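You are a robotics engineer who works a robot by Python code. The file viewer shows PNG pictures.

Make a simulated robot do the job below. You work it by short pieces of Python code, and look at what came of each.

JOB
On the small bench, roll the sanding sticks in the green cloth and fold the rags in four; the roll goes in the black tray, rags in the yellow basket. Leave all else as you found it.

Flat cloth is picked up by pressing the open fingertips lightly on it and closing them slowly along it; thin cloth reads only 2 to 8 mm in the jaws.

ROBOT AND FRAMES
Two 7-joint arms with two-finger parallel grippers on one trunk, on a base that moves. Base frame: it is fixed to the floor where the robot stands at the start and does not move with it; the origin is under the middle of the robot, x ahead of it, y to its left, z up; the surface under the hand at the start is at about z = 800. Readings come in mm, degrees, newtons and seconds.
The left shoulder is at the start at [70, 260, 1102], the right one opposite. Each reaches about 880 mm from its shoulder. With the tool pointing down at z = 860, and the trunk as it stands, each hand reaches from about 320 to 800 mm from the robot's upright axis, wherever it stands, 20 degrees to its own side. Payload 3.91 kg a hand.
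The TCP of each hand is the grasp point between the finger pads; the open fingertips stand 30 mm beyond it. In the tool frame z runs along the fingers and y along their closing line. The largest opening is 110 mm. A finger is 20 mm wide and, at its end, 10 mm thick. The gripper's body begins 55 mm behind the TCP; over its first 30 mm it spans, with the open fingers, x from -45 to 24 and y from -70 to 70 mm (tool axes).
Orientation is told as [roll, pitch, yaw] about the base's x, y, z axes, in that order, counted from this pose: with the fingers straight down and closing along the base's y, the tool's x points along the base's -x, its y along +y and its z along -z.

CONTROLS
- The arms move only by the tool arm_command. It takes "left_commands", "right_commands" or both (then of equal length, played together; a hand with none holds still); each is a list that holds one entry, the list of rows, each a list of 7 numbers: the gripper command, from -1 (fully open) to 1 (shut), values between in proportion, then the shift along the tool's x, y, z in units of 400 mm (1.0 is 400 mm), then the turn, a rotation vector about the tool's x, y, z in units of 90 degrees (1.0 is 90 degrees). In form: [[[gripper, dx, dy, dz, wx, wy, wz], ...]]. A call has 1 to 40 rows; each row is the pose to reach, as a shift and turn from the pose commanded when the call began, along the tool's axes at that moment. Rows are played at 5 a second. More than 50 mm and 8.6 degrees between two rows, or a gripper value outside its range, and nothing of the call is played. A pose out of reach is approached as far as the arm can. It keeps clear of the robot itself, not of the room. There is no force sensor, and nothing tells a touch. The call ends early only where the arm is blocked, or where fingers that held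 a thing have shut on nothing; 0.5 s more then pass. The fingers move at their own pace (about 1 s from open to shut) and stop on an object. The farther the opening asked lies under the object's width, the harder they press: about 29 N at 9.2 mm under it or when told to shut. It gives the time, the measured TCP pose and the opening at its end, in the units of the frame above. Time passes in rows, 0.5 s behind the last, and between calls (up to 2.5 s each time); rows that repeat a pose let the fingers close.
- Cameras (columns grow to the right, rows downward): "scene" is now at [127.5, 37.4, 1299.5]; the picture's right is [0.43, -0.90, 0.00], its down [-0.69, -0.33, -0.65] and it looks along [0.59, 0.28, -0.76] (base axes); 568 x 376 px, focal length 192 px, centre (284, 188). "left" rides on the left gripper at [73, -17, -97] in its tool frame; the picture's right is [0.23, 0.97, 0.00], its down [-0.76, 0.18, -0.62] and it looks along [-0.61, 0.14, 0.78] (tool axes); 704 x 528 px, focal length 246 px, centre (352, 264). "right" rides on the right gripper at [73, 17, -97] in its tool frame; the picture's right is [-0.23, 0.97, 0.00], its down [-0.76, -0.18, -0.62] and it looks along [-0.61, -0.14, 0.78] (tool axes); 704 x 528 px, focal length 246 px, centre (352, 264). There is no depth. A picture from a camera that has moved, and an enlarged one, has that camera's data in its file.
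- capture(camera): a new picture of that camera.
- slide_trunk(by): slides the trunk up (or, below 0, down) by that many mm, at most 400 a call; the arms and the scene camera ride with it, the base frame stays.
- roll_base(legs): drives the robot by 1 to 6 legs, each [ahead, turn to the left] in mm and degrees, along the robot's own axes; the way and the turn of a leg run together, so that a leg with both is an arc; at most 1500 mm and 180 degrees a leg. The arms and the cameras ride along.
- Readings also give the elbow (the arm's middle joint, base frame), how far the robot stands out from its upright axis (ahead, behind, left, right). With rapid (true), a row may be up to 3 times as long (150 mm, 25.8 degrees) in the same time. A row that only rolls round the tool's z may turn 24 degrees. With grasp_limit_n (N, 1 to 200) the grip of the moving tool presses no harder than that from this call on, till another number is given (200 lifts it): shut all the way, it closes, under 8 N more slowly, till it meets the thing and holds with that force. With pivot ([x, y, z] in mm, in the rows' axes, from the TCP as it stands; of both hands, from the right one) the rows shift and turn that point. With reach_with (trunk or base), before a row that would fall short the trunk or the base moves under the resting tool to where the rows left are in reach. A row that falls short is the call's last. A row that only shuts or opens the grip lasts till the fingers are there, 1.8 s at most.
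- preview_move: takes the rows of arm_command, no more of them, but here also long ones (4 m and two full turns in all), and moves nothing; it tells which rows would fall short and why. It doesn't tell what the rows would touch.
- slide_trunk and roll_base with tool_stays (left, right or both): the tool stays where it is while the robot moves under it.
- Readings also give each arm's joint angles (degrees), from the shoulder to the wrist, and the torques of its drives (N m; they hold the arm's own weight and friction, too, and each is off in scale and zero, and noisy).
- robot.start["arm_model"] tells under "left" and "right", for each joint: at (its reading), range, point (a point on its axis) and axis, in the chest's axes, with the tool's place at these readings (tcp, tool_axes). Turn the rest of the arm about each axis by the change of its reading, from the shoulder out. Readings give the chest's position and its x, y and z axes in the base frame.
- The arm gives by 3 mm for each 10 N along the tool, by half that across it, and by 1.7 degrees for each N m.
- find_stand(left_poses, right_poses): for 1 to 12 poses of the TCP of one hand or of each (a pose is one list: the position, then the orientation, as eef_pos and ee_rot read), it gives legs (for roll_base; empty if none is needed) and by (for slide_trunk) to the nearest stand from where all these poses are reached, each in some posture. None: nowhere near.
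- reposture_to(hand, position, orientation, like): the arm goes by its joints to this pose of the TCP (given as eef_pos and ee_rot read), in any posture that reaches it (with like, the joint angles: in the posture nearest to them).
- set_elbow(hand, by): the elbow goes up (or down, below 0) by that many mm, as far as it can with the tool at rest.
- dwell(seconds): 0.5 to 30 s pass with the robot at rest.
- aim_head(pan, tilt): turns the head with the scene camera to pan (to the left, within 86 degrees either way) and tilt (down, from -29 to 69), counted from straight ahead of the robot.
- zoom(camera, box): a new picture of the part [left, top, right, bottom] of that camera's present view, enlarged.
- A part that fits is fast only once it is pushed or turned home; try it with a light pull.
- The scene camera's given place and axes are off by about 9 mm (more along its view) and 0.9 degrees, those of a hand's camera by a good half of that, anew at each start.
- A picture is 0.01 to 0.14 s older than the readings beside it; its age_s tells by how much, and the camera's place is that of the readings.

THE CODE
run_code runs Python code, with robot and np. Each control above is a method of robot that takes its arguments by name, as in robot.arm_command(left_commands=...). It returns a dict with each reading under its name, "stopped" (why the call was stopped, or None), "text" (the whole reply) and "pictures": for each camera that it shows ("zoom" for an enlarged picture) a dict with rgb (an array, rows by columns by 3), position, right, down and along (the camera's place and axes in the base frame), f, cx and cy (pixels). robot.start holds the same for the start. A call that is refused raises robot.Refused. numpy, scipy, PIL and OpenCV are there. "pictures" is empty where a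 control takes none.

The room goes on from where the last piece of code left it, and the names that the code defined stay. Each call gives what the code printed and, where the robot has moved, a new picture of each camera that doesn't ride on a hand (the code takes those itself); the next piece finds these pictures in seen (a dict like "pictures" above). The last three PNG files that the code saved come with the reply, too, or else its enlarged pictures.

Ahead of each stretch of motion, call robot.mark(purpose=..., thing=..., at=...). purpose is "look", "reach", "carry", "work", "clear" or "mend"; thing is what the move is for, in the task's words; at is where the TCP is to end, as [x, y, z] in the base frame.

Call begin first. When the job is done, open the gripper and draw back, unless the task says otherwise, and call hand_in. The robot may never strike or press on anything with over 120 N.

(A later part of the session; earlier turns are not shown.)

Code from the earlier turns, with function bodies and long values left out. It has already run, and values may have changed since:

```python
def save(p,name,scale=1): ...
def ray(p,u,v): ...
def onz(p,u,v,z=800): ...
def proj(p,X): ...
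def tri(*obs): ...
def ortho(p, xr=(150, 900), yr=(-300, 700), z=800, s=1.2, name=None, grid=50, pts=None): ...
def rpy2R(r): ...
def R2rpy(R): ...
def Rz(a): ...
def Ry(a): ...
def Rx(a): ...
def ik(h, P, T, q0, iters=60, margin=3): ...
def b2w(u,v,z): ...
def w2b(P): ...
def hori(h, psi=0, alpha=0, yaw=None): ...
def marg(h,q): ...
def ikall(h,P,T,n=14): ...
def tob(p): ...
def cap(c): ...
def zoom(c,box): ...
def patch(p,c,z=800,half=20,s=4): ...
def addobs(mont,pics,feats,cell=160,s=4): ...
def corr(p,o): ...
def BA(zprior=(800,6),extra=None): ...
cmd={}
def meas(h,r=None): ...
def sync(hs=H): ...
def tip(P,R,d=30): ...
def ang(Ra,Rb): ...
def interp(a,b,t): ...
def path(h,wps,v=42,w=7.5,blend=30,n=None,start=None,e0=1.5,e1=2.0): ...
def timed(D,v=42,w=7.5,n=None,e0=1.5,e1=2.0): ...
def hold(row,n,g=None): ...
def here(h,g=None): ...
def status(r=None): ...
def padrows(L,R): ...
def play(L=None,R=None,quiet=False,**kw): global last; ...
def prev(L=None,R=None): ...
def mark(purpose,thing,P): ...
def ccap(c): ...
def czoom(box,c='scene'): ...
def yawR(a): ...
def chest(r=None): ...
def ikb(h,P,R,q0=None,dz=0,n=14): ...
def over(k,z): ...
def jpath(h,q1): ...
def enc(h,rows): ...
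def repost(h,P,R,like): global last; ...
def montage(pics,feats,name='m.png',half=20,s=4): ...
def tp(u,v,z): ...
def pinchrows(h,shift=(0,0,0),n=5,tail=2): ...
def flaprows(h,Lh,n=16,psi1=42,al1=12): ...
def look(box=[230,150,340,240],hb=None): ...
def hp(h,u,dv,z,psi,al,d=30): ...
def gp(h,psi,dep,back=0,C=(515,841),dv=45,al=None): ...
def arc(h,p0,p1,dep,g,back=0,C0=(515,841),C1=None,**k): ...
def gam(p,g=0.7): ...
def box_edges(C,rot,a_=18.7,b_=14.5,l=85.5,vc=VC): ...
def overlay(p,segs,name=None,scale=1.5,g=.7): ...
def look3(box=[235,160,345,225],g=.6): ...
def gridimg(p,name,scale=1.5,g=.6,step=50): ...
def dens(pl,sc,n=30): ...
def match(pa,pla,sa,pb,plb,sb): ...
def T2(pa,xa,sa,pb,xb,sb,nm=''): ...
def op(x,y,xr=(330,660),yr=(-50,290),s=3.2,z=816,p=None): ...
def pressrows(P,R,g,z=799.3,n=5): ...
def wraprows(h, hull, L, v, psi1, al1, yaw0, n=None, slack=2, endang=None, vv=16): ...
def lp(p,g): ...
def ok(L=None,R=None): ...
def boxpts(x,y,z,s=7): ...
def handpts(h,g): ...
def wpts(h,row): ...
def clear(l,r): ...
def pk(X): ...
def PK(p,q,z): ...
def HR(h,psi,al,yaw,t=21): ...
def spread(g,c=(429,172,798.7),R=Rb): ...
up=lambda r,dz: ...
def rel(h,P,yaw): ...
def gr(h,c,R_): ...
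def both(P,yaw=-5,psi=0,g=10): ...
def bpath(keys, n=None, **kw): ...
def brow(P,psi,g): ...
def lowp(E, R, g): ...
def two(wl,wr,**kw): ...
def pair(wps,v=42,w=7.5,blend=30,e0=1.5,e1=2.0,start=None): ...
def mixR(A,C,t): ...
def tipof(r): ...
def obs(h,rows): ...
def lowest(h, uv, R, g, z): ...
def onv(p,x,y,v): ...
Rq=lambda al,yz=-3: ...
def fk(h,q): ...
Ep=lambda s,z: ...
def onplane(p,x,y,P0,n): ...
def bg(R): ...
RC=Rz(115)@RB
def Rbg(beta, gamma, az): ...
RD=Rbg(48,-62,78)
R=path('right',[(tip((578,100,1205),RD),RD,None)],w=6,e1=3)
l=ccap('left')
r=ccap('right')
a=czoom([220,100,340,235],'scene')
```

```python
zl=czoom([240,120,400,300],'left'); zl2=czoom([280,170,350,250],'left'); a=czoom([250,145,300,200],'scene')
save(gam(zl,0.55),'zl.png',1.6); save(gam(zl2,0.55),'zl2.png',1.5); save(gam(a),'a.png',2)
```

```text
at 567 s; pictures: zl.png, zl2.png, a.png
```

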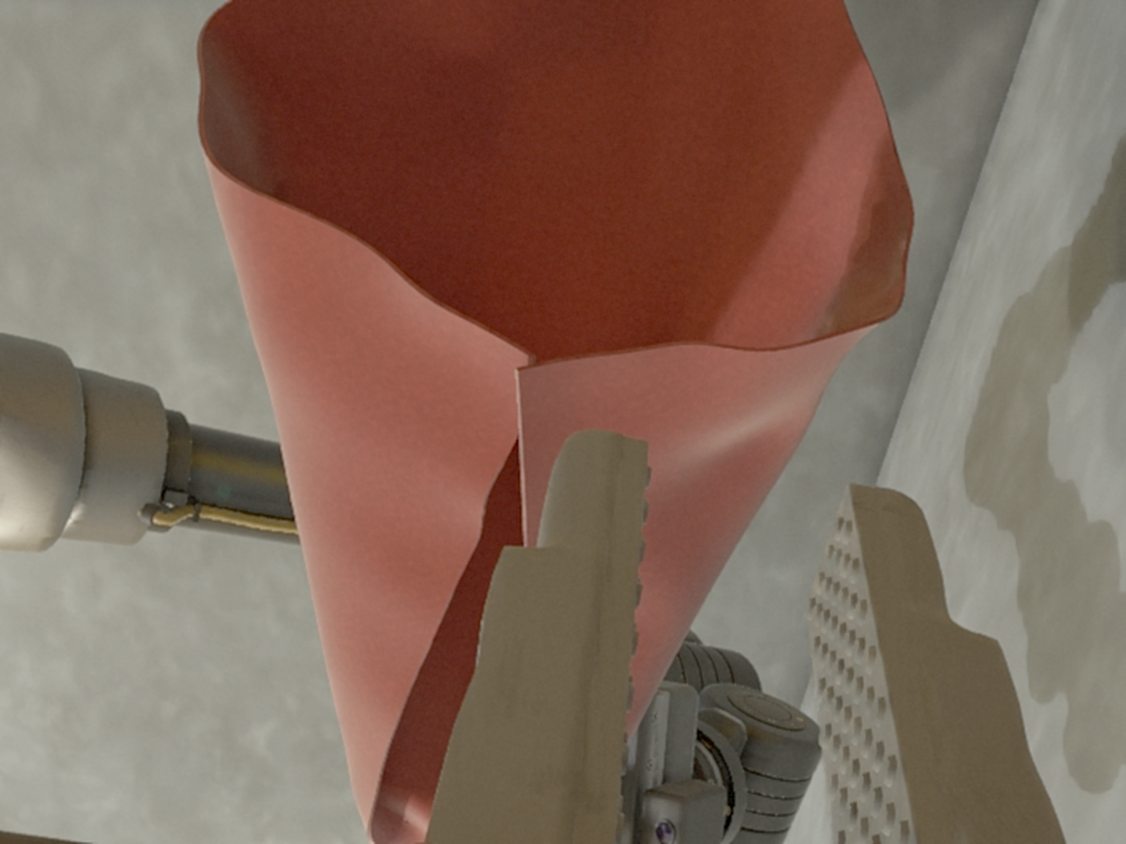

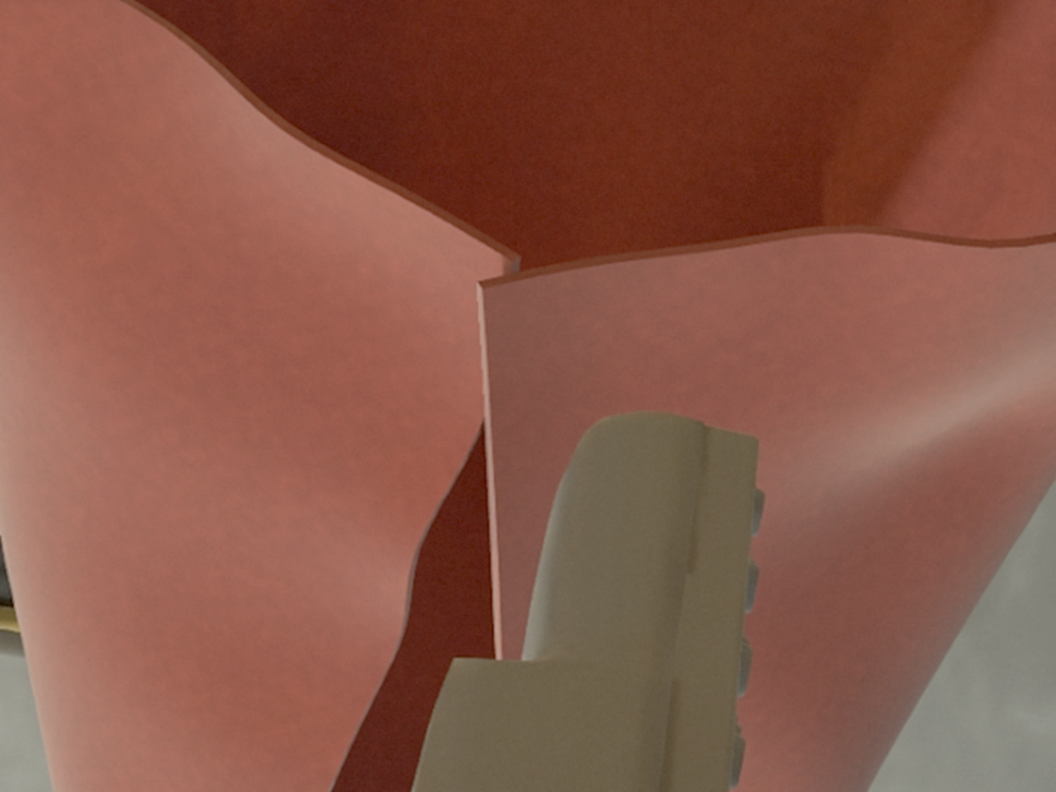

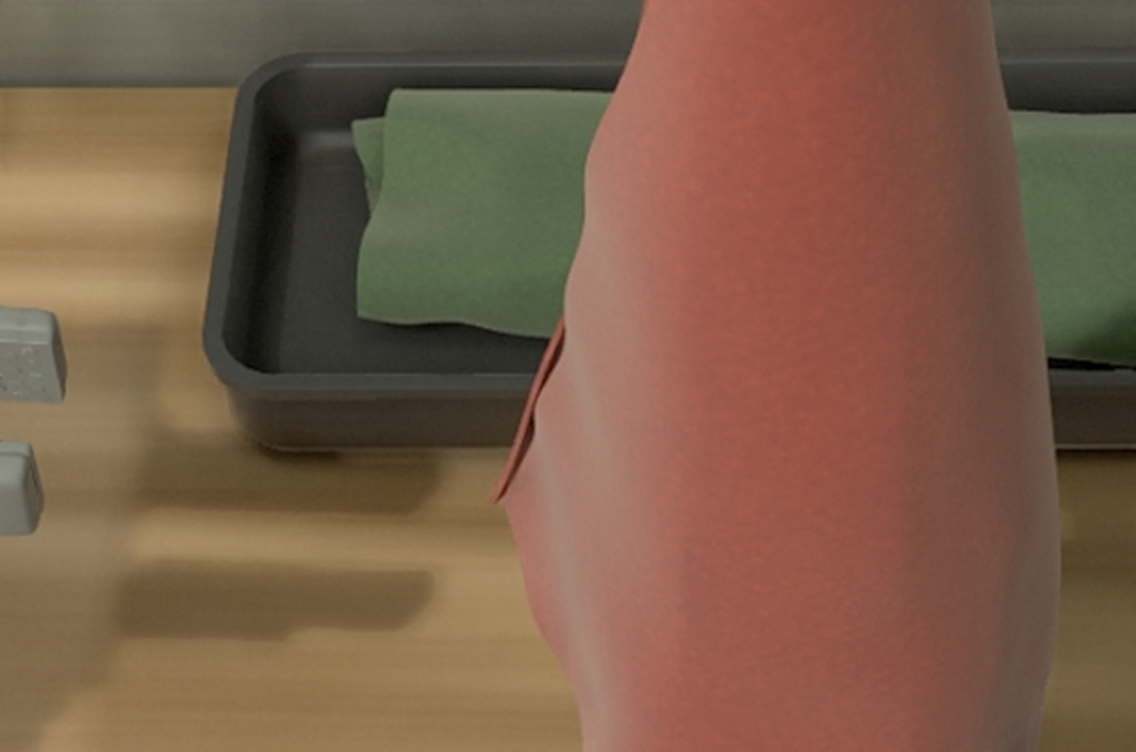

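```python
T2(a,(495,502),2,zl2,(480,287),1.5,'P')
a2=czoom([262,98,322,160],'scene'); zl3=czoom([255,215,345,310],'left')
save(gam(a2),'a.png',2); save(gam(zl3,0.55),'zl.png',1.5)
```

```text
P [585.5 175.1 991.3] 0.4
at 567 s; pictures: a.png, zl.png
```

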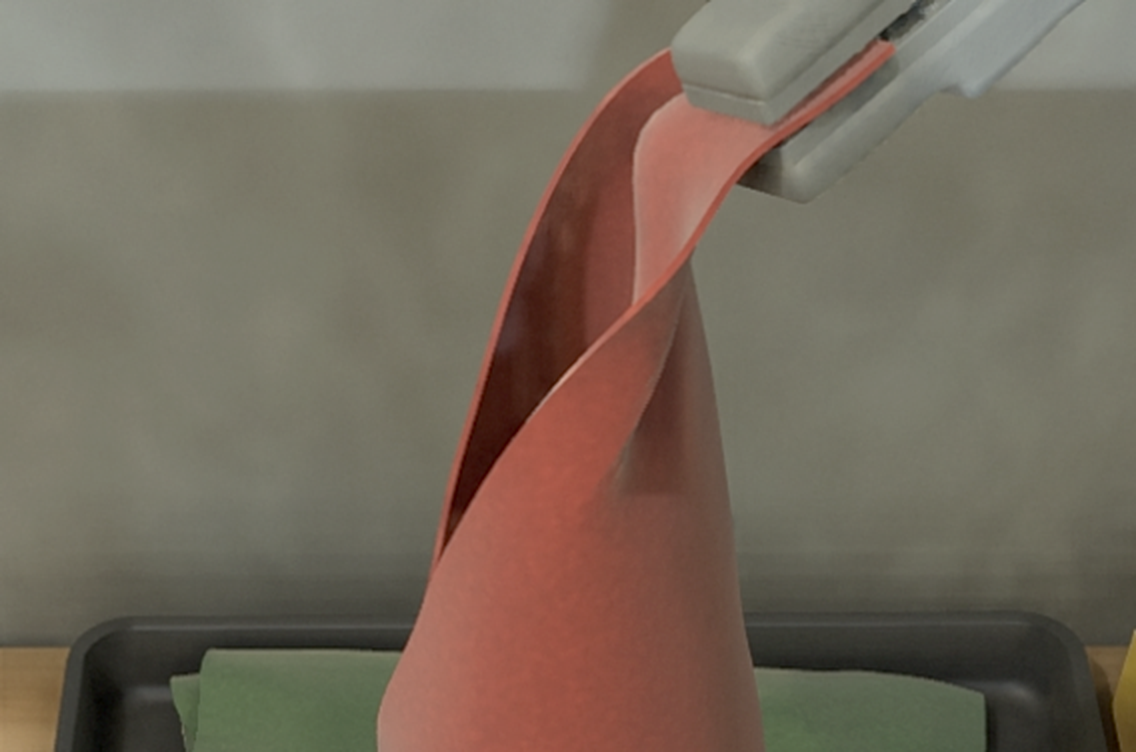

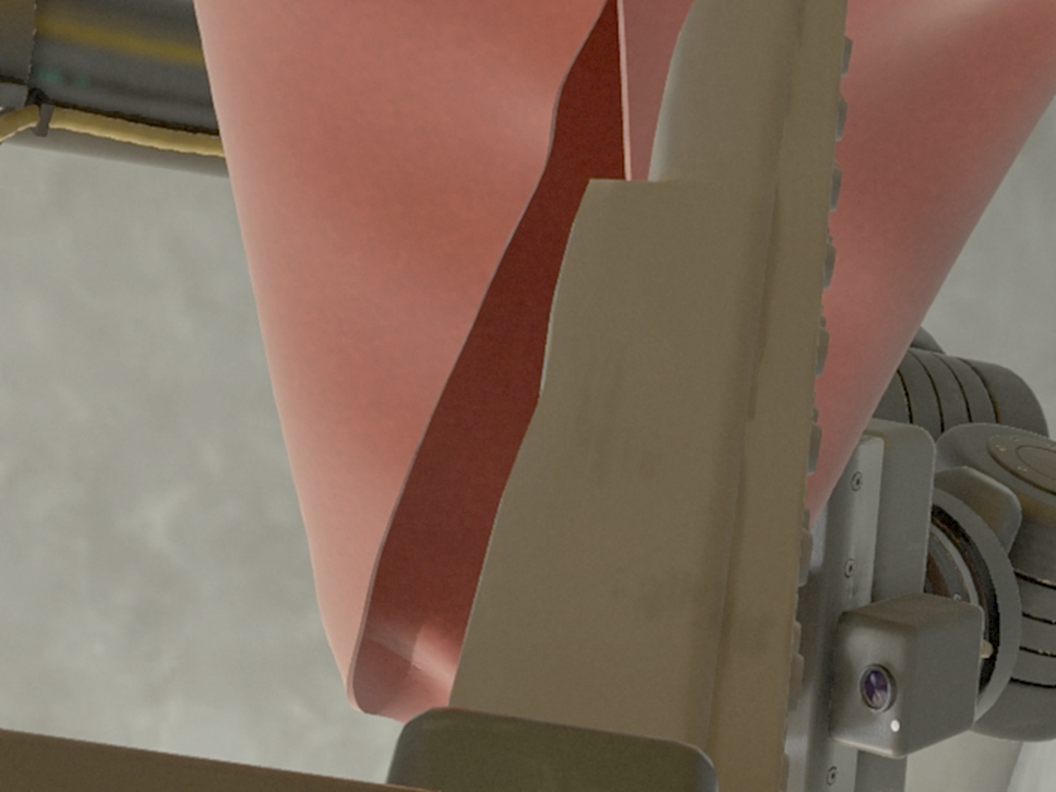

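```python
edgeS=[(400,718),(362,708),(353,685),(362,630),(380,555),(415,460),(460,355),(500,265),(545,170),(558,95),(605,10)]
ES=match(a2,[(760,155),(700,235),(650,295),(590,350),(540,405),(490,475),(445,560),(415,630),(385,695)],2,zl3,edgeS,1.5)
print('on v planes')
for xy in edgeS[2:]: print(xy,[onv(zl3,xy[0]/1.5,xy[1]/1.5,v).round().tolist() for v in (130,150,170)])
print('P edge')
for xy in [(665,52),(600,115),(540,215),(495,335),(460,460),(432,580)]:
    o,d=ray(a2,xy[0]/2,xy[1]/2); print(xy,[(o+d*(u-o[0])/d[0]).round().tolist() for u in (590,605)])
```

```text
(np.float64(760.0), np.float64(155.0)) [ 562.2   96.3 1210.5] 5.0 (400, 718)
(np.float64(700.0), np.float64(235.0)) [ 562.5  104.5 1200.2] 1.2 (400, 718)
(np.float64(650.0), np.float64(295.0)) [ 560.6  111.1 1192.5] 0.0 (387, 715)
(np.float64(590.0), np.float64(350.0)) [ 559.6  119.1 1184.3] 0.1 (376, 712)
(np.float64(540.0), np.float64(405.0)) [ 557.7  126.  1176.3] 0.0 (360, 704)
(np.float64(490.0), np.float64(475.0)) [ 557.4  133.1 1163.8] 0.1 (354, 680)
(np.float64(445.0), np.float64(560.0)) [ 559.   140.1 1145.8] 0.1 (362, 632)
(np.float64(415.0), np.float64(630.0)) [ 561.1  145.3 1129. ] 0.0 (375, 578)
(np.float64(385.0), np.float64(695.0)) [ 564.1  150.9 1111.3] 0.1 (394, 517)
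on v planes
(353, 685) [[557.0, 130.0, 1168.0], [560.0, 150.0, 1149.0], [563.0, 170.0, 1130.0]]
(362, 630) [[557.0, 130.0, 1155.0], [561.0, 150.0, 1136.0], [564.0, 170.0, 1118.0]]
(380, 555) [[559.0, 130.0, 1137.0], [562.0, 150.0, 1120.0], [565.0, 170.0, 1103.0]]
(415, 460) [[564.0, 130.0, 1116.0], [566.0, 150.0, 1100.0], [569.0, 170.0, 1085.0]]
(460, 355) [[569.0, 130.0, 1093.0], [571.0, 150.0, 1080.0], [574.0, 170.0, 1066.0]]
(500, 265) [[573.0, 130.0, 1075.0], [575.0, 150.0, 1063.0], [577.0, 170.0, 1050.0]]
(545, 170) [[578.0, 130.0, 1057.0], [580.0, 150.0, 1046.0], [582.0, 170.0, 1035.0]]
(558, 95) [[579.0, 130.0, 1045.0], [580.0, 150.0, 1034.0], [582.0, 170.0, 1024.0]]
(605, 10) [[584.0, 130.0, 1030.0], [585.0, 150.0, 1020.0], [586.0, 170.0, 1011.0]]
P edge
(665, 52) [[590.0, 109.0, 1210.0], [605.0, 108.0, 1201.0]]
(600, 115) [[590.0, 118.0, 1201.0], [605.0, 117.0, 1191.0]]
(540, 215) [[590.0, 126.0, 1185.0], [605.0, 126.0, 1174.0]]
(495, 335) [[590.0, 133.0, 1163.0], [605.0, 133.0, 1152.0]]
(460, 460) [[590.0, 138.0, 1139.0], [605.0, 139.0, 1126.0]]
(432, 580) [[590.0, 144.0, 1113.0], [605.0, 144.0, 1099.0]]
at 567 s; pictures: none, as the robot has not moved
```

```python
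RLs=Rz(-12)@hori('left',0,76,270); d=RLs[:,2]; print(d.round(2))
Ee=np.array([559,140,1146.]); pre=Ee-d*35
L=path('left',[(tip((590,215,1100),RLs),RLs,20),(tip(pre,RLs),RLs,20)],v=42,blend=50,e1=2.5)
L2=path('left',[(tip(Ee+d*28,RLs),RLs,20),(tip((570,142,1005),RLs),RLs,12)],start=L[-1])
ok(L+L2,None); print(min(clear(x,here('right')) for x in L+L2))
mark('reach','edge of the red rag',tip(pre,RLs))
play(L,None)
zl=czoom([250,90,470,300],'left'); a2=czoom([240,98,322,175],'scene')
save(gam(a2),'a.png',2); save(gam(zl,0.55),'zl.png',1.6)
```

```text
[-0.2  -0.95 -0.24]
15 rows: every row is in reach
48.14004956379843
NOTE ["left joints allow a turn about the tool's z of: [260.0, -80.0]"]
left tip [ 565.3  173.7 1154.2] dev [-0.7  0.4 -0.2] 0.1 gap 19.8 q [96, 51, -93, 125, -13, 29, 87] elb [ 490.  667. 1228.]
right tip [ 579.1   98.4 1204.6] dev [ 1.  -1.8 -0.5] 0.4 gap 1.9 q [110, 36, -106, 102, -4, 65, -161] elb [ 547. -326. 1305.]
t 568.7 stopped None chest z 1202.0
at 569 s; pictures: scene, a.png, zl.png
```

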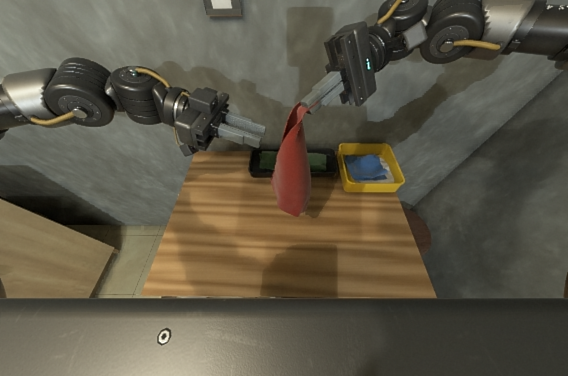

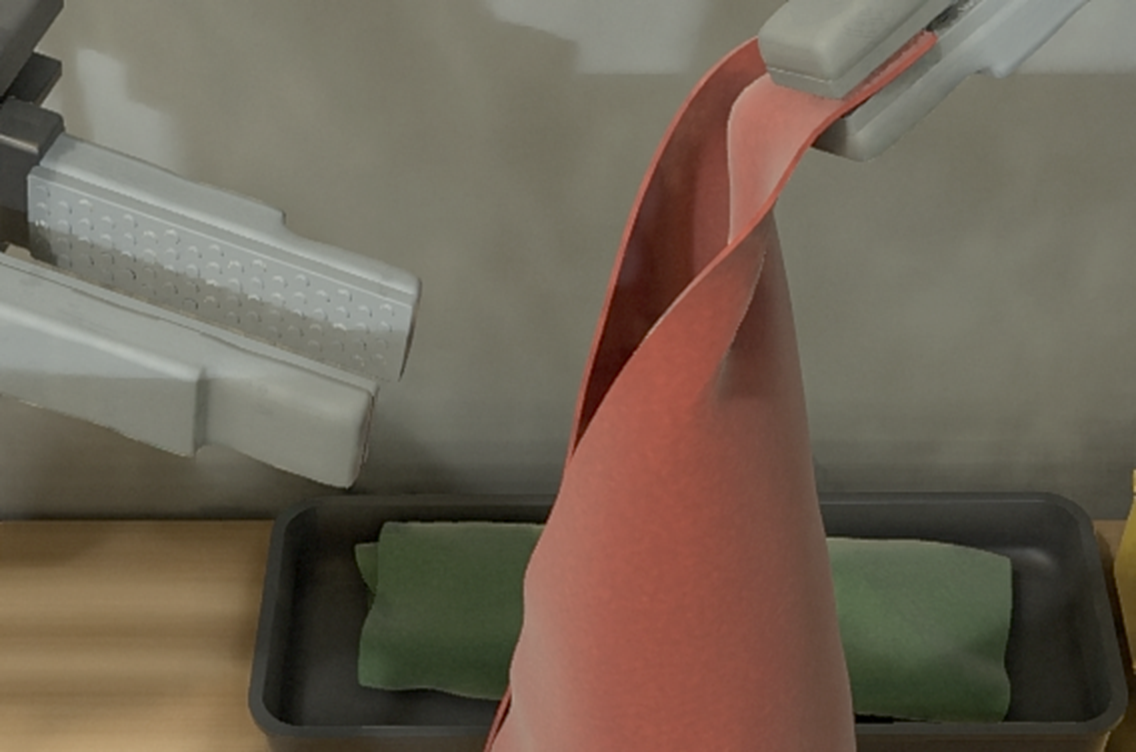

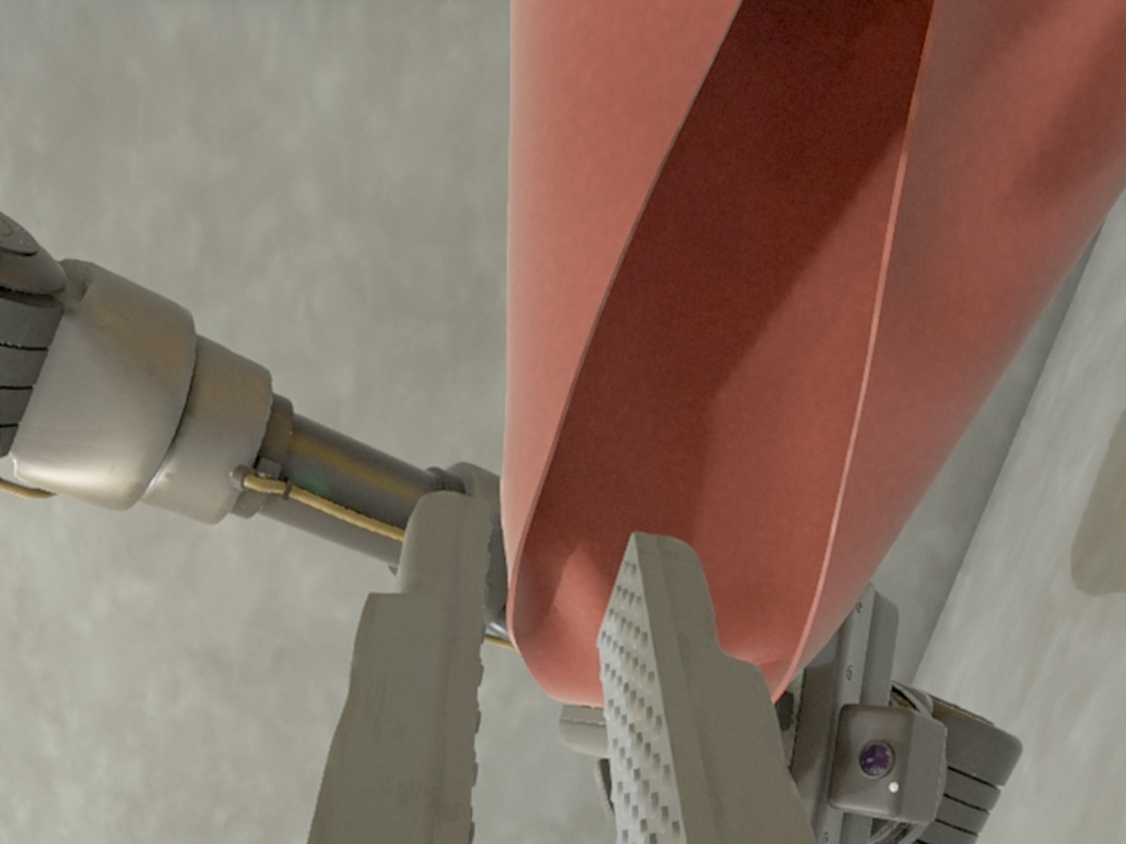

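```python
PL,RL=meas('left'); tL=PL+RL[:,2]*30
eS=[(560,700),(520,660),(510,620),(516,575),(535,520),(570,400),(610,285),(660,175),(705,80),(740,0)]
eP=[(778,697),(805,640),(830,550),(855,420),(880,290),(905,150),(935,0)]
A1=match(a2,[(700,275),(655,325),(610,385),(575,450),(555,500)],2,zl,eS,1.6)
A2=match(a2,[(690,100),(650,175),(620,260),(595,350),(575,440)],2,zl,eP,1.6)
print(((A1-tL)@RL).round()); print(((A2-tL)@RL).round())
print(match(zl,[(570,400),(610,285),(660,175),(705,80),(740,0)],1.6,zl3,edgeS,1.5).round())
```

```text
(np.float64(700.0), np.float64(275.0)) [ 557.7  118.  1187. ] 0.0 (514, 635)
(np.float64(655.0), np.float64(325.0)) [ 556.5  125.6 1177.4] 0.1 (512, 602)
(np.float64(610.0), np.float64(385.0)) [ 557.4  133.6 1163.1] 0.0 (526, 546)
(np.float64(575.0), np.float64(450.0)) [ 559.2  140.3 1145.6] 0.1 (551, 464)
(np.float64(555.0), np.float64(500.0)) [ 560.4  144.6 1131.5] 0.0 (574, 388)
(np.float64(690.0), np.float64(100.0)) [ 615.9  118.9 1182.6] 0.0 (782, 688)
(np.float64(650.0), np.float64(175.0)) [ 615.2  126.3 1166.6] 0.0 (808, 628)
(np.float64(620.0), np.float64(260.0)) [ 612.6  132.3 1148.6] 0.2 (831, 546)
(np.float64(595.0), np.float64(350.0)) [ 608.7  137.5 1128.7] 0.2 (852, 437)
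(np.float64(575.0), np.float64(440.0)) [ 604.6  142.1 1106.9] 0.1 (878, 299)
[[-45.   4.  46.]
 [-34.   1.  42.]
 [-19.   1.  37.]
 [  0.   1.  35.]
 [ 15.   1.  34.]]
[[-38.  61.  35.]
 [-21.  59.  32.]
 [ -2.  55.  31.]
 [ 18.  50.  32.]
 [ 40.  45.  33.]]
(np.float64(570.0), np.float64(400.0)) [ 561.2  154.3 1132.4] 0.3 (362, 630)
(np.float64(610.0), np.float64(285.0)) [ 564.4  173.6 1114.3] 0.0 (363, 628)
(np.float64(660.0), np.float64(175.0)) [ 566.5  156.4 1098.5] 0.0 (409, 476)
(np.float64(705.0), np.float64(80.0)) [ 569.5  156.4 1085.7] 0.0 (436, 411)
(np.float64(740.0), np.float64(0.0)) [ 571.5  159.9 1076.6] 0.0 (451, 376)
[[ 561.  154. 1132.]
 [ 564.  174. 1114.]
 [ 567.  156. 1098.]
 [ 569.  156. 1086.]
 [ 571.  160. 1077.]]
at 569 s; pictures: none, as the robot has not moved
```

```python
ent=Ee+d*27
L=path('left',[(tip(ent,RLs),RLs,20),(tip((559,126,1078),RLs),RLs,12),(tip((565,139,1010),RLs),RLs,12)],v=19,blend=[10,25,25],e1=2.5)
ok(L,None)
mark('reach','corner of the red rag',L[-1][0])
play(L,None)
zl=czoom([220,90,500,300],'left'); a2=czoom([240,110,335,225],'scene')
save(gam(a2),'a.png',2.2); save(gam(zl,0.55),'zl.png',1.6)
```

```text
13 rows: every row is in reach
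NOTE ["left joints allow a turn about the tool's z of: [240.0, -100.0]"]
left tip [ 564.5  138.6 1009.3] dev [-0.4 -0.4 -0.7] 0.2 gap 11.8 q [80, 43, -102, 119, -10, 22, 67] elb [ 519.  631. 1149.]
right tip [ 578.6   98.5 1204.6] dev [ 0.5 -1.7 -0.5] 0.4 gap 1.9 q [110, 36, -106, 102, -4, 64, -162] elb [ 547. -326. 1307.]
t 571.8 stopped None chest z 1204.0
at 572 s; pictures: scene, a.png, zl.png
```

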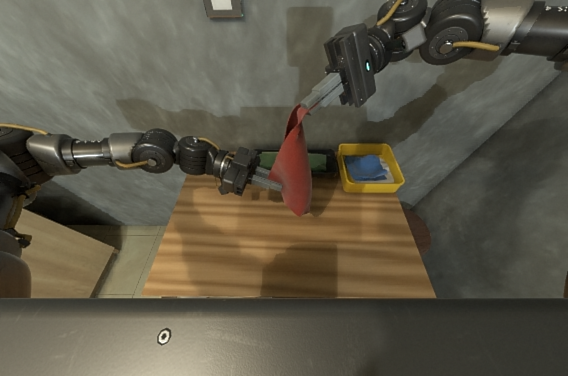

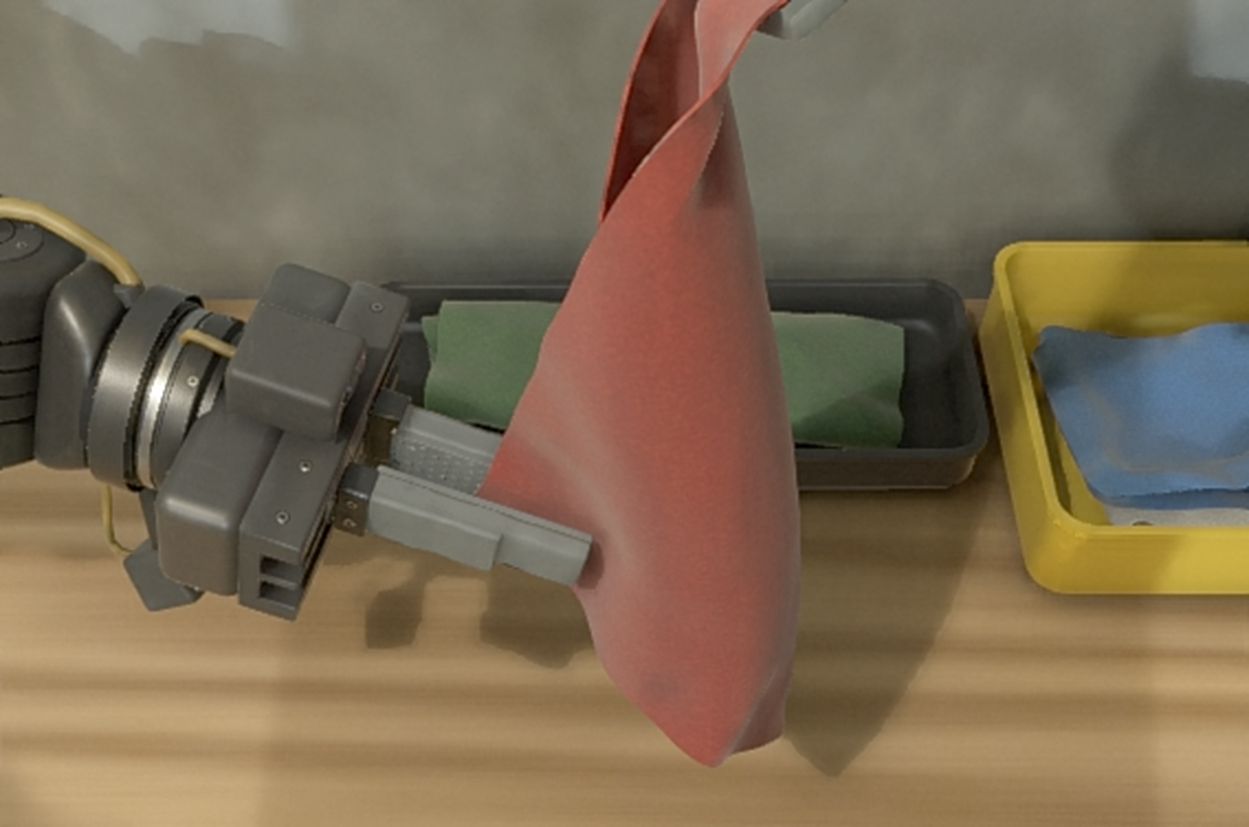

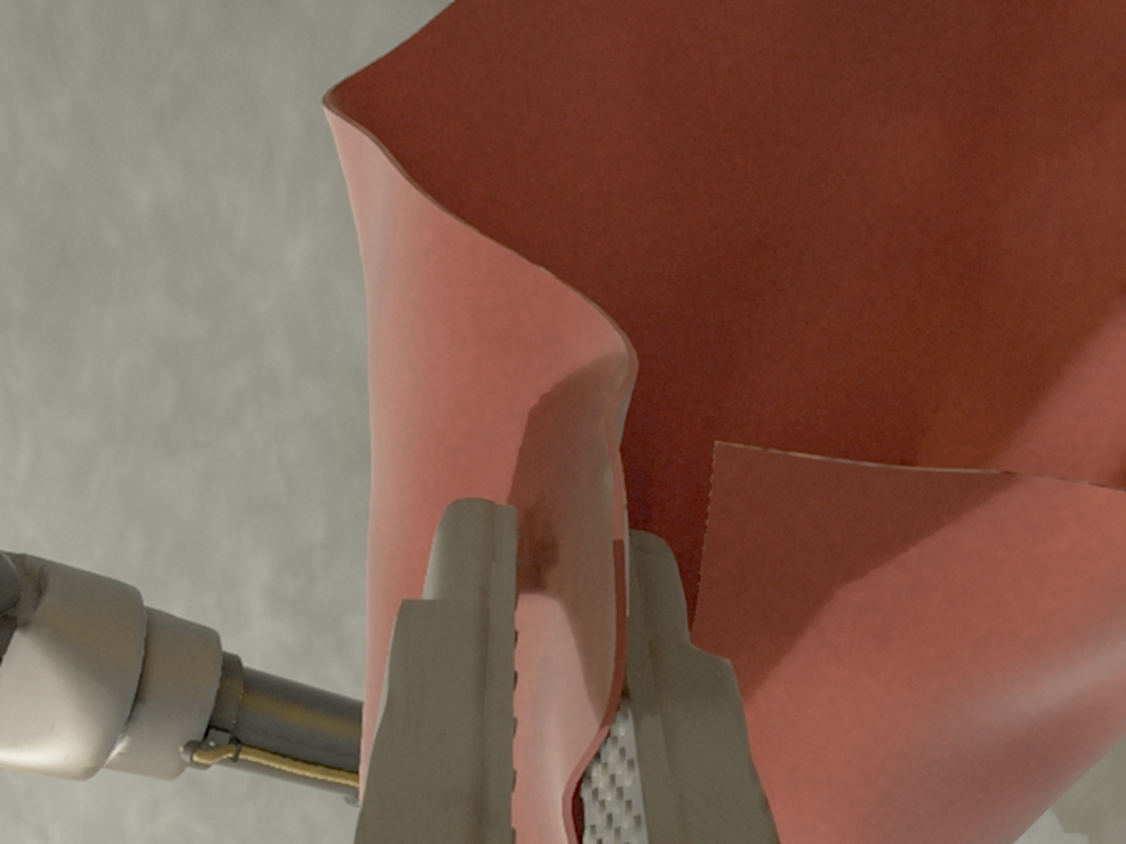

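```python
PL,RL=meas('left'); tL=PL+RL[:,2]*30
for xy in [(540,360),(520,402),(500,442),(480,492),(578,592),(590,630)]:
    print(xy,[(RL.T@(onplane(a2,xy[0]/2.2,xy[1]/2.2,tL+RL[:,1]*y,RL[:,1])-tL)).round(1).tolist() for y in (2,5)])
for xy in [(618,541),(622,620),(612,720),(615,450),(632,370)]:
    o,dd=ray(zl,xy[0]/1.6,xy[1]/1.6); o=RL.T@(o-tL); dd=RL.T@dd
    print(xy,[(o+dd*(z-o[2])/dd[2]).round(1).tolist() for z in (-52,-45,-20,0)])
```

```text
(540, 360) [[-76.7, 2.0, -36.2], [-73.2, 5.0, -36.3]]
(520, 402) [[-54.9, 2.0, -38.3], [-51.2, 5.0, -38.5]]
(500, 442) [[-32.2, 2.0, -40.8], [-28.2, 5.0, -41.0]]
(480, 492) [[-1.7, 2.0, -42.7], [2.6, 5.0, -42.8]]
(578, 592) [[39.6, 2.0, 2.0], [44.4, 5.0, 2.3]]
(590, 630) [[62.9, 2.0, 12.1], [67.9, 5.0, 12.5]]
(618, 541) [[33.3, -2.9, -52.0], [29.6, -1.3, -45.0], [16.5, 4.4, -20.0], [6.0, 8.9, 0.0]]
(622, 620) [[25.2, -0.2, -52.0], [20.8, 1.7, -45.0], [5.1, 8.3, -20.0], [-7.5, 13.5, 0.0]]
(612, 720) [[13.0, 2.4, -52.0], [7.5, 4.4, -45.0], [-12.0, 11.8, -20.0], [-27.7, 17.7, 0.0]]
(615, 450) [[41.7, -5.6, -52.0], [38.7, -4.3, -45.0], [28.2, 0.6, -20.0], [19.8, 4.4, 0.0]]
(632, 370) [[48.6, -6.2, -52.0], [46.2, -4.9, -45.0], [37.9, -0.3, -20.0], [31.3, 3.5, 0.0]]
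at 572 s; pictures: none, as the robot has not moved
```

```python
Pc=cmd['left'][0]+RLs@np.array([17,1,-24.])
L=path('left',[(Pc,RLs,12)],v=14,e0=1,e1=1.5)
ok(L,None)
mark('reach','corner of the red rag',Pc)
play(L,None)
zl=czoom([270,150,450,285],'left'); a2=czoom([245,150,315,210],'scene')
save(gam(a2),'a.png',2); save(gam(zl,0.55),'zl.png',1.6)
```

```text
4 rows: every row is in reach
NOTE ["left joints allow a turn about the tool's z of: [240.0, -110.0]"]
left tip [571.6 165.2 998.8] dev [ 0.  -0.4 -0.5] 0.2 gap 11.8 q [81, 46, -104, 117, -9, 27, 65] elb [ 506.  647. 1151.]
right tip [ 578.7   98.6 1204.6] dev [ 0.6 -1.5 -0.5] 0.4 gap 1.9 q [110, 36, -106, 102, -4, 65, -162] elb [ 547. -326. 1306.]
t 573.2 stopped None chest z 1203.1
at 573 s; pictures: scene, a.png, zl.png
```

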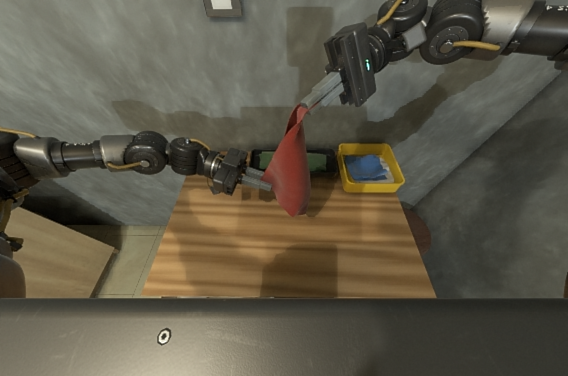

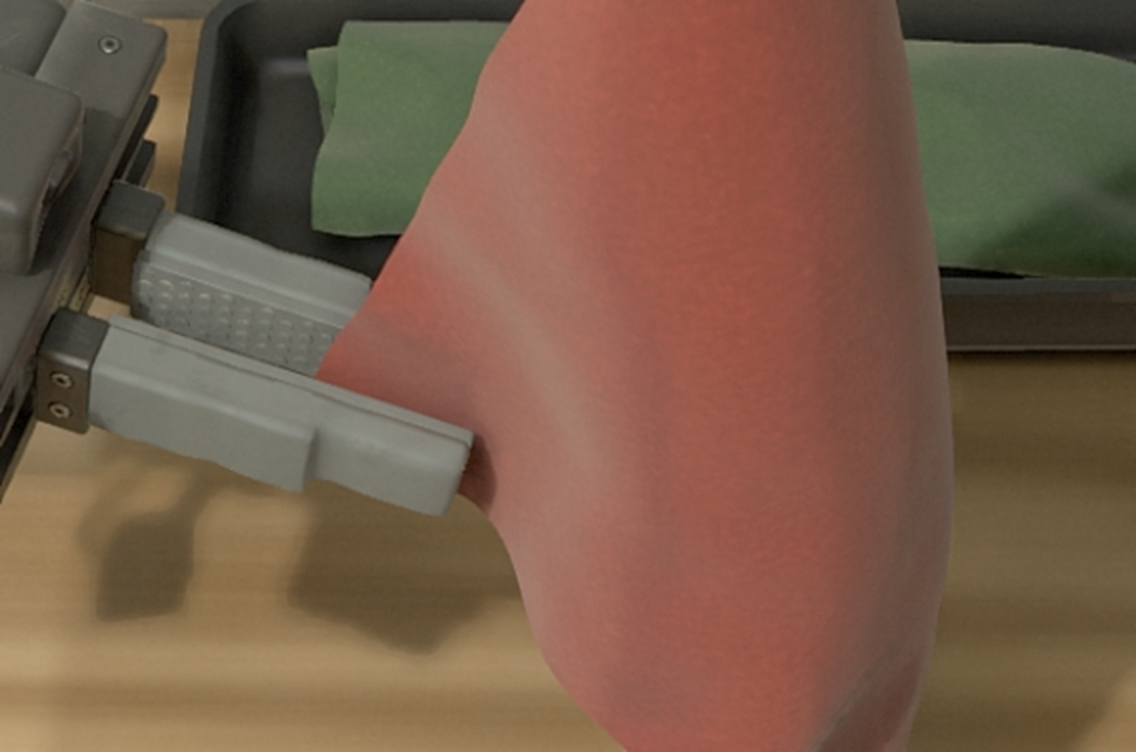

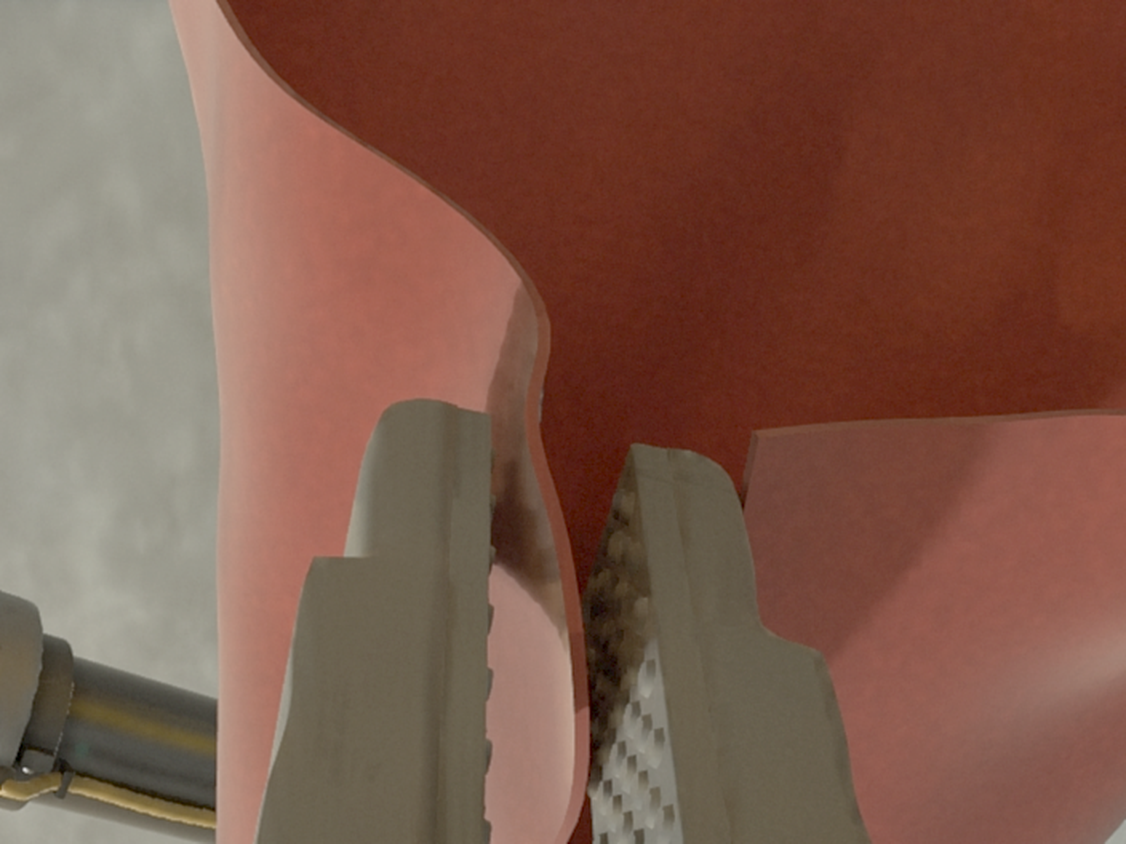

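```python
PL,RL=meas('left'); tL=PL+RL[:,2]*30
for xy in [(400,240),(372,288),(345,330),(318,377),(465,497),(490,512)]:
    print(xy,[(RL.T@(onplane(a2,xy[0]/2,xy[1]/2,tL+RL[:,1]*y,RL[:,1])-tL)).round(1).tolist() for y in (-3,0,3)])
for xy in [(582,710),(578,800),(560,540),(535,420)]:
    o,dd=ray(zl,xy[0]/1.6,xy[1]/1.6); o=RL.T@(o-tL); dd=RL.T@dd
    print(xy,[(o+dd*(z-o[2])/dd[2]).round(1).tolist() for z in (-40,-35,-15,0)])
```

```text
(400, 240) [[-57.0, -3.0, -25.4], [-53.0, -0.0, -25.6], [-49.1, 3.0, -25.9]]
(372, 288) [[-40.2, -3.0, -28.2], [-36.1, -0.0, -28.5], [-31.9, 3.0, -28.7]]
(345, 330) [[-24.4, -3.0, -31.3], [-20.1, 0.0, -31.6], [-15.8, 3.0, -31.9]]
(318, 377) [[-5.9, -3.0, -34.3], [-1.4, -0.0, -34.7], [3.1, 3.0, -35.0]]
(465, 497) [[19.6, -3.0, 1.0], [24.4, 0.0, 1.1], [29.2, 3.0, 1.2]]
(490, 512) [[22.1, -3.0, 7.0], [27.0, -0.0, 7.1], [31.8, 3.0, 7.3]]
(582, 710) [[6.5, 0.7, -40.0], [2.8, 1.8, -35.0], [-12.4, 6.6, -15.0], [-23.8, 10.2, 0.0]]
(578, 800) [[-2.3, 2.7, -40.0], [-6.5, 4.0, -35.0], [-23.6, 9.2, -15.0], [-36.5, 13.1, 0.0]]
(560, 540) [[20.7, -4.6, -40.0], [17.7, -3.7, -35.0], [5.6, -0.1, -15.0], [-3.4, 2.6, 0.0]]
(535, 420) [[29.2, -8.5, -40.0], [26.7, -7.8, -35.0], [16.5, -5.1, -15.0], [8.9, -3.0, 0.0]]
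at 573 s; pictures: none, as the robot has not moved
```

```python
Pc=cmd['left'][0]+RLs@np.array([-4.5,1,-20.])
L=path('left',[(Pc,RLs,12)],v=14,e0=1,e1=1.5)
L=L+[(Pc,RLs,0)]*2
mark('reach','corner of the red rag',Pc)
play(L,None)
zl=czoom([300,170,420,270],'left'); a2=czoom([240,150,310,210],'scene')
save(gam(a2),'a.png',2); save(gam(zl,0.55),'zl.png',1.4)
```

```text
NOTE ["left joints allow a turn about the tool's z of: [240.0, -110.0]"]
left tip [ 576.5  183.4 1008. ] dev [ 0.2  0.  -0.5] 0.2 gap 0.0 q [82, 49, -103, 117, -10, 30, 65] elb [ 496.  659. 1158.]
right tip [ 578.7   98.6 1204.5] dev [ 0.6 -1.6 -0.6] 0.4 gap 1.9 q [110, 36, -106, 102, -4, 65, -162] elb [ 547. -326. 1306.]
t 575.1 stopped None chest z 1203.1
at 576 s; pictures: scene, a.png, zl.png
```

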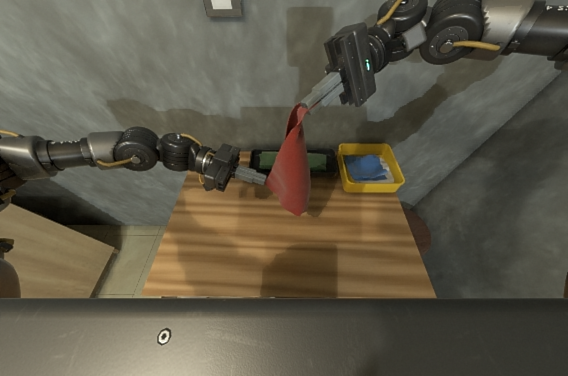

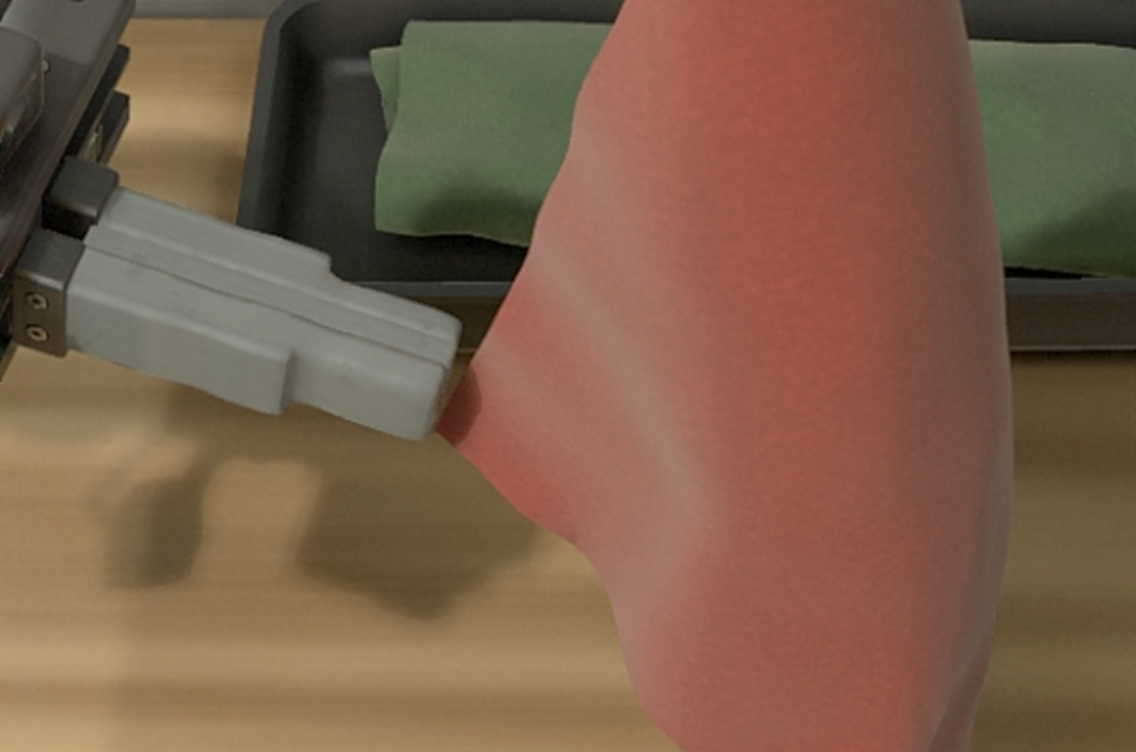

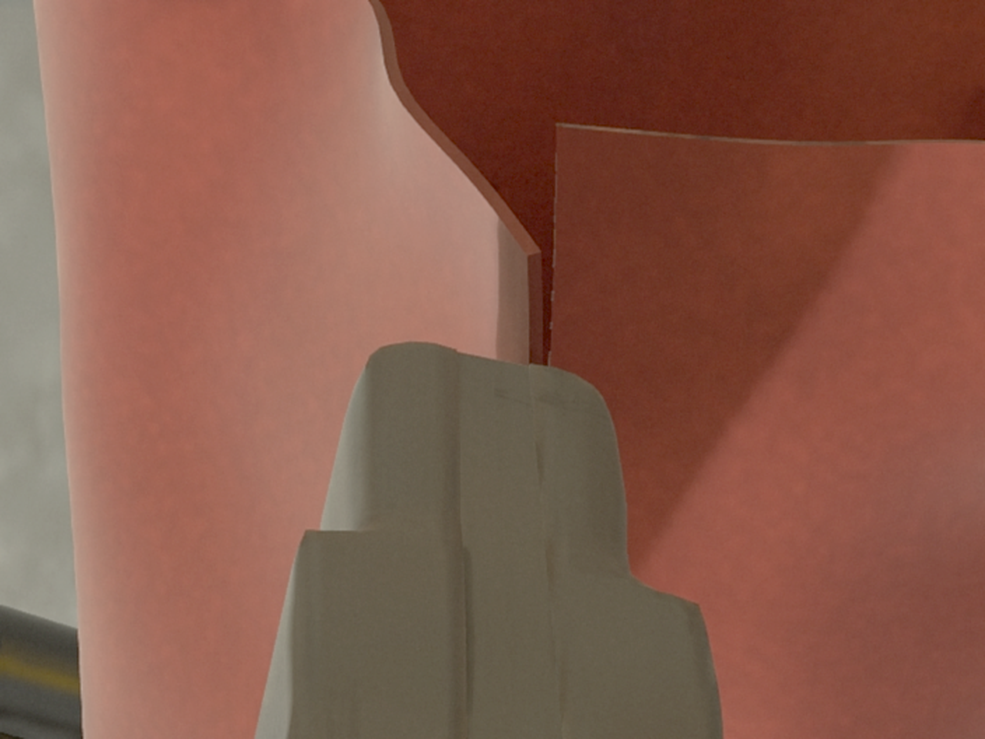

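```python
zl=czoom([300,150,440,260],'left'); a2=czoom([240,150,310,210],'scene')
save(gam(a2),'a.png',2); save(gam(zl,0.55),'zl.png',1.4)
```

```text
at 577 s; pictures: a.png, zl.png
```

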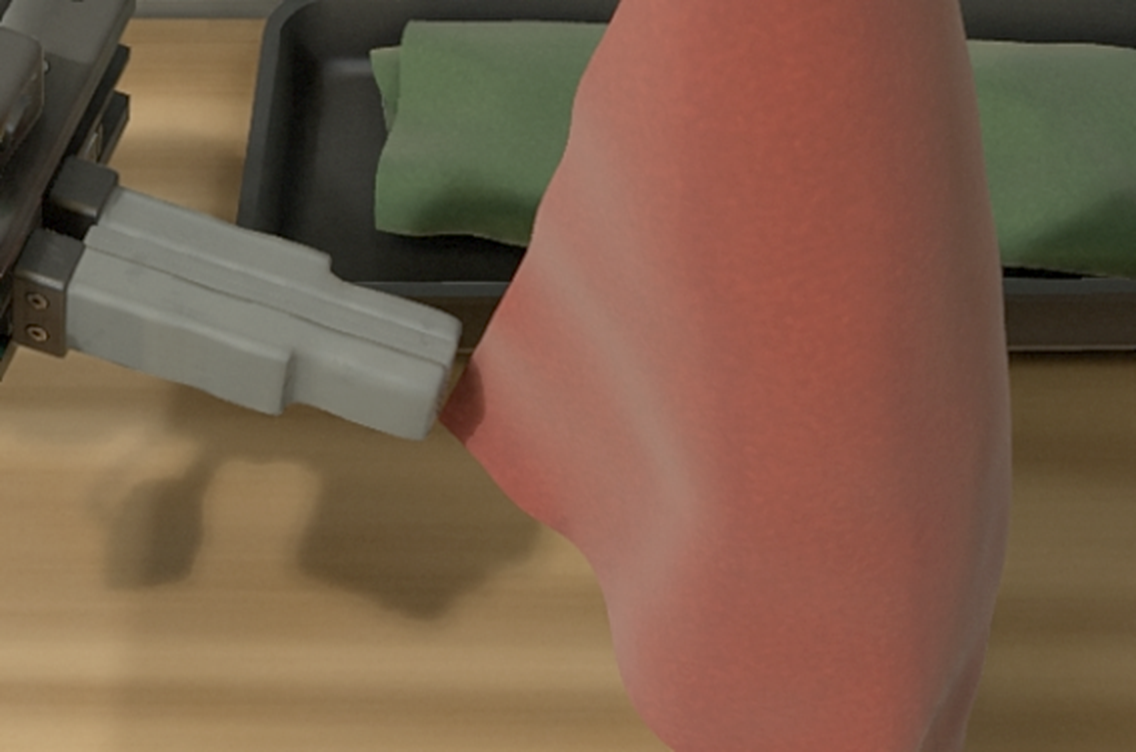

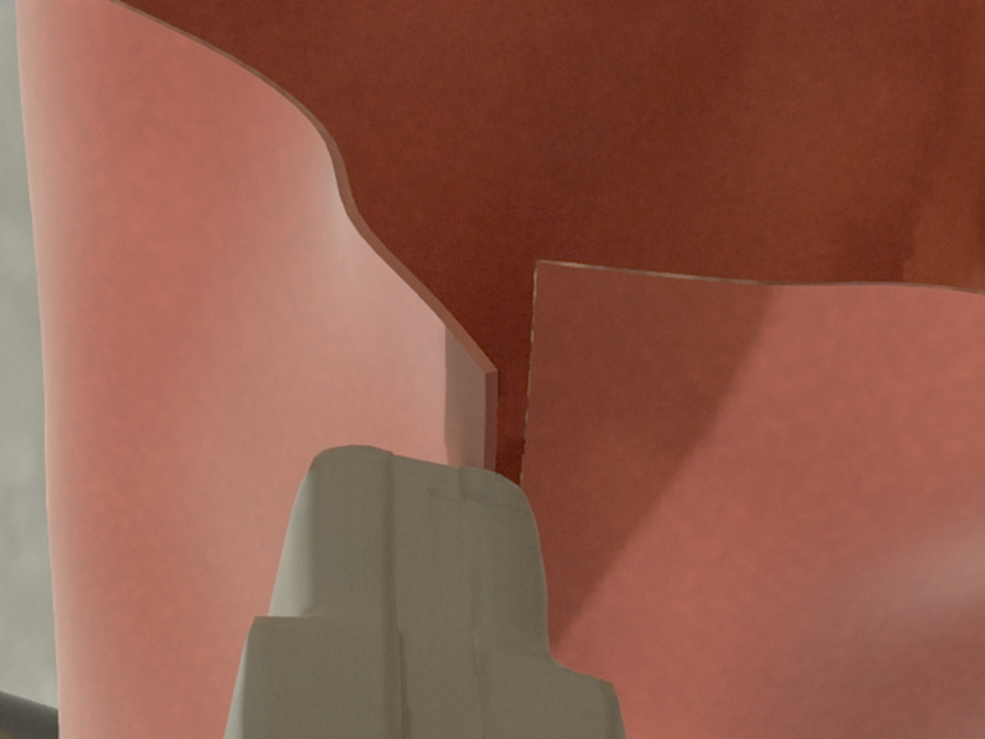

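```python
PL,RL=meas('left'); tL=PL+RL[:,2]*30
S_=T2(a2,(438,420),2,zl,(491,372),1.4,'S'); print((RL.T@(S_-tL)).round(1))
A1=match(a2,[(465,445),(495,480),(525,510),(570,535),(595,570)],2,zl,[(491,372),(445,320),(400,272),(357,225),(343,180),(325,135),(280,90),(200,40),(115,0)],1.4)
print(((A1-tL)@RL).round(1))
o,dd=ray(zl,538/1.4,262/1.4); o=RL.T@(o-tL); dd=RL.T@dd
print('P',[(o+dd*(z-o[2])/dd[2]).round(1).tolist() for z in (10,25,40)], [(tL+RL@(o+dd*(z-o[2])/dd[2])).round().tolist() for z in (10,25,40)])
```

```text
S [581.  188.1 990.7] 0.1
[18.2  3.4 -1.2]
(np.float64(465.0), np.float64(445.0)) [576.2 182.3 988.6] 0.1 (450, 325)
(np.float64(495.0), np.float64(480.0)) [569.6 175.9 985.7] 0.1 (394, 266)
(np.float64(525.0), np.float64(510.0)) [564.1 169.6 982.8] 0.0 (353, 213)
(np.float64(570.0), np.float64(535.0)) [560.1 160.3 979.6] 0.0 (336, 164)
(np.float64(595.0), np.float64(570.0)) [554.  155.1 975.7] 0.1 (295, 105)
[[ 18.6  -0.1   5.8]
 [ 19.6  -5.2  13.9]
 [ 20.6  -9.3  21.7]
 [ 21.3 -11.2  32.1]
 [ 23.6 -16.   39.3]]
P [[24.2, 6.6, 10.0], [18.8, 9.5, 25.0], [13.4, 12.4, 40.0]] [[582.0, 178.0, 982.0], [582.0, 162.0, 984.0], [581.0, 146.0, 985.0]]
at 577 s; pictures: none, as the robot has not moved
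```

```python
P0=cmd['left'][0]; Pc=P0+RLs@np.array([8.5,-2.5,17.])
L=[(P0+RLs@np.array([2,0,-2.]),RLs,20),(P0+RLs@np.array([6,-0.5,-2.]),RLs,20)]
L+=path('left',[(Pc,RLs,20)],v=12,e0=1,e1=1.5,start=L[-1])
L+=[(Pc,RLs,0)]*2
mark('mend','corner of the red rag',Pc)
play(L,None)
zl=czoom([300,150,440,270],'left'); a2=czoom([240,150,310,210],'scene')
save(gam(a2),'a.png',2); save(gam(zl,0.55),'zl.png',1.4)
```

```text
NOTE ["left joints allow a turn about the tool's z of: [240.0, -110.0]"]
left tip [571.1 169.5 995.6] dev [ 0.2 -0.2 -0.5] 0.2 gap 0.0 q [80, 47, -103, 117, -10, 27, 64] elb [ 503.  649. 1148.]
right tip [ 578.6   98.7 1204.5] dev [ 0.5 -1.5 -0.6] 0.4 gap 1.9 q [110, 36, -106, 102, -4, 65, -162] elb [ 547. -326. 1306.]
t 579.5 stopped None chest z 1203.1
at 581 s; pictures: scene, a.png, zl.png
```

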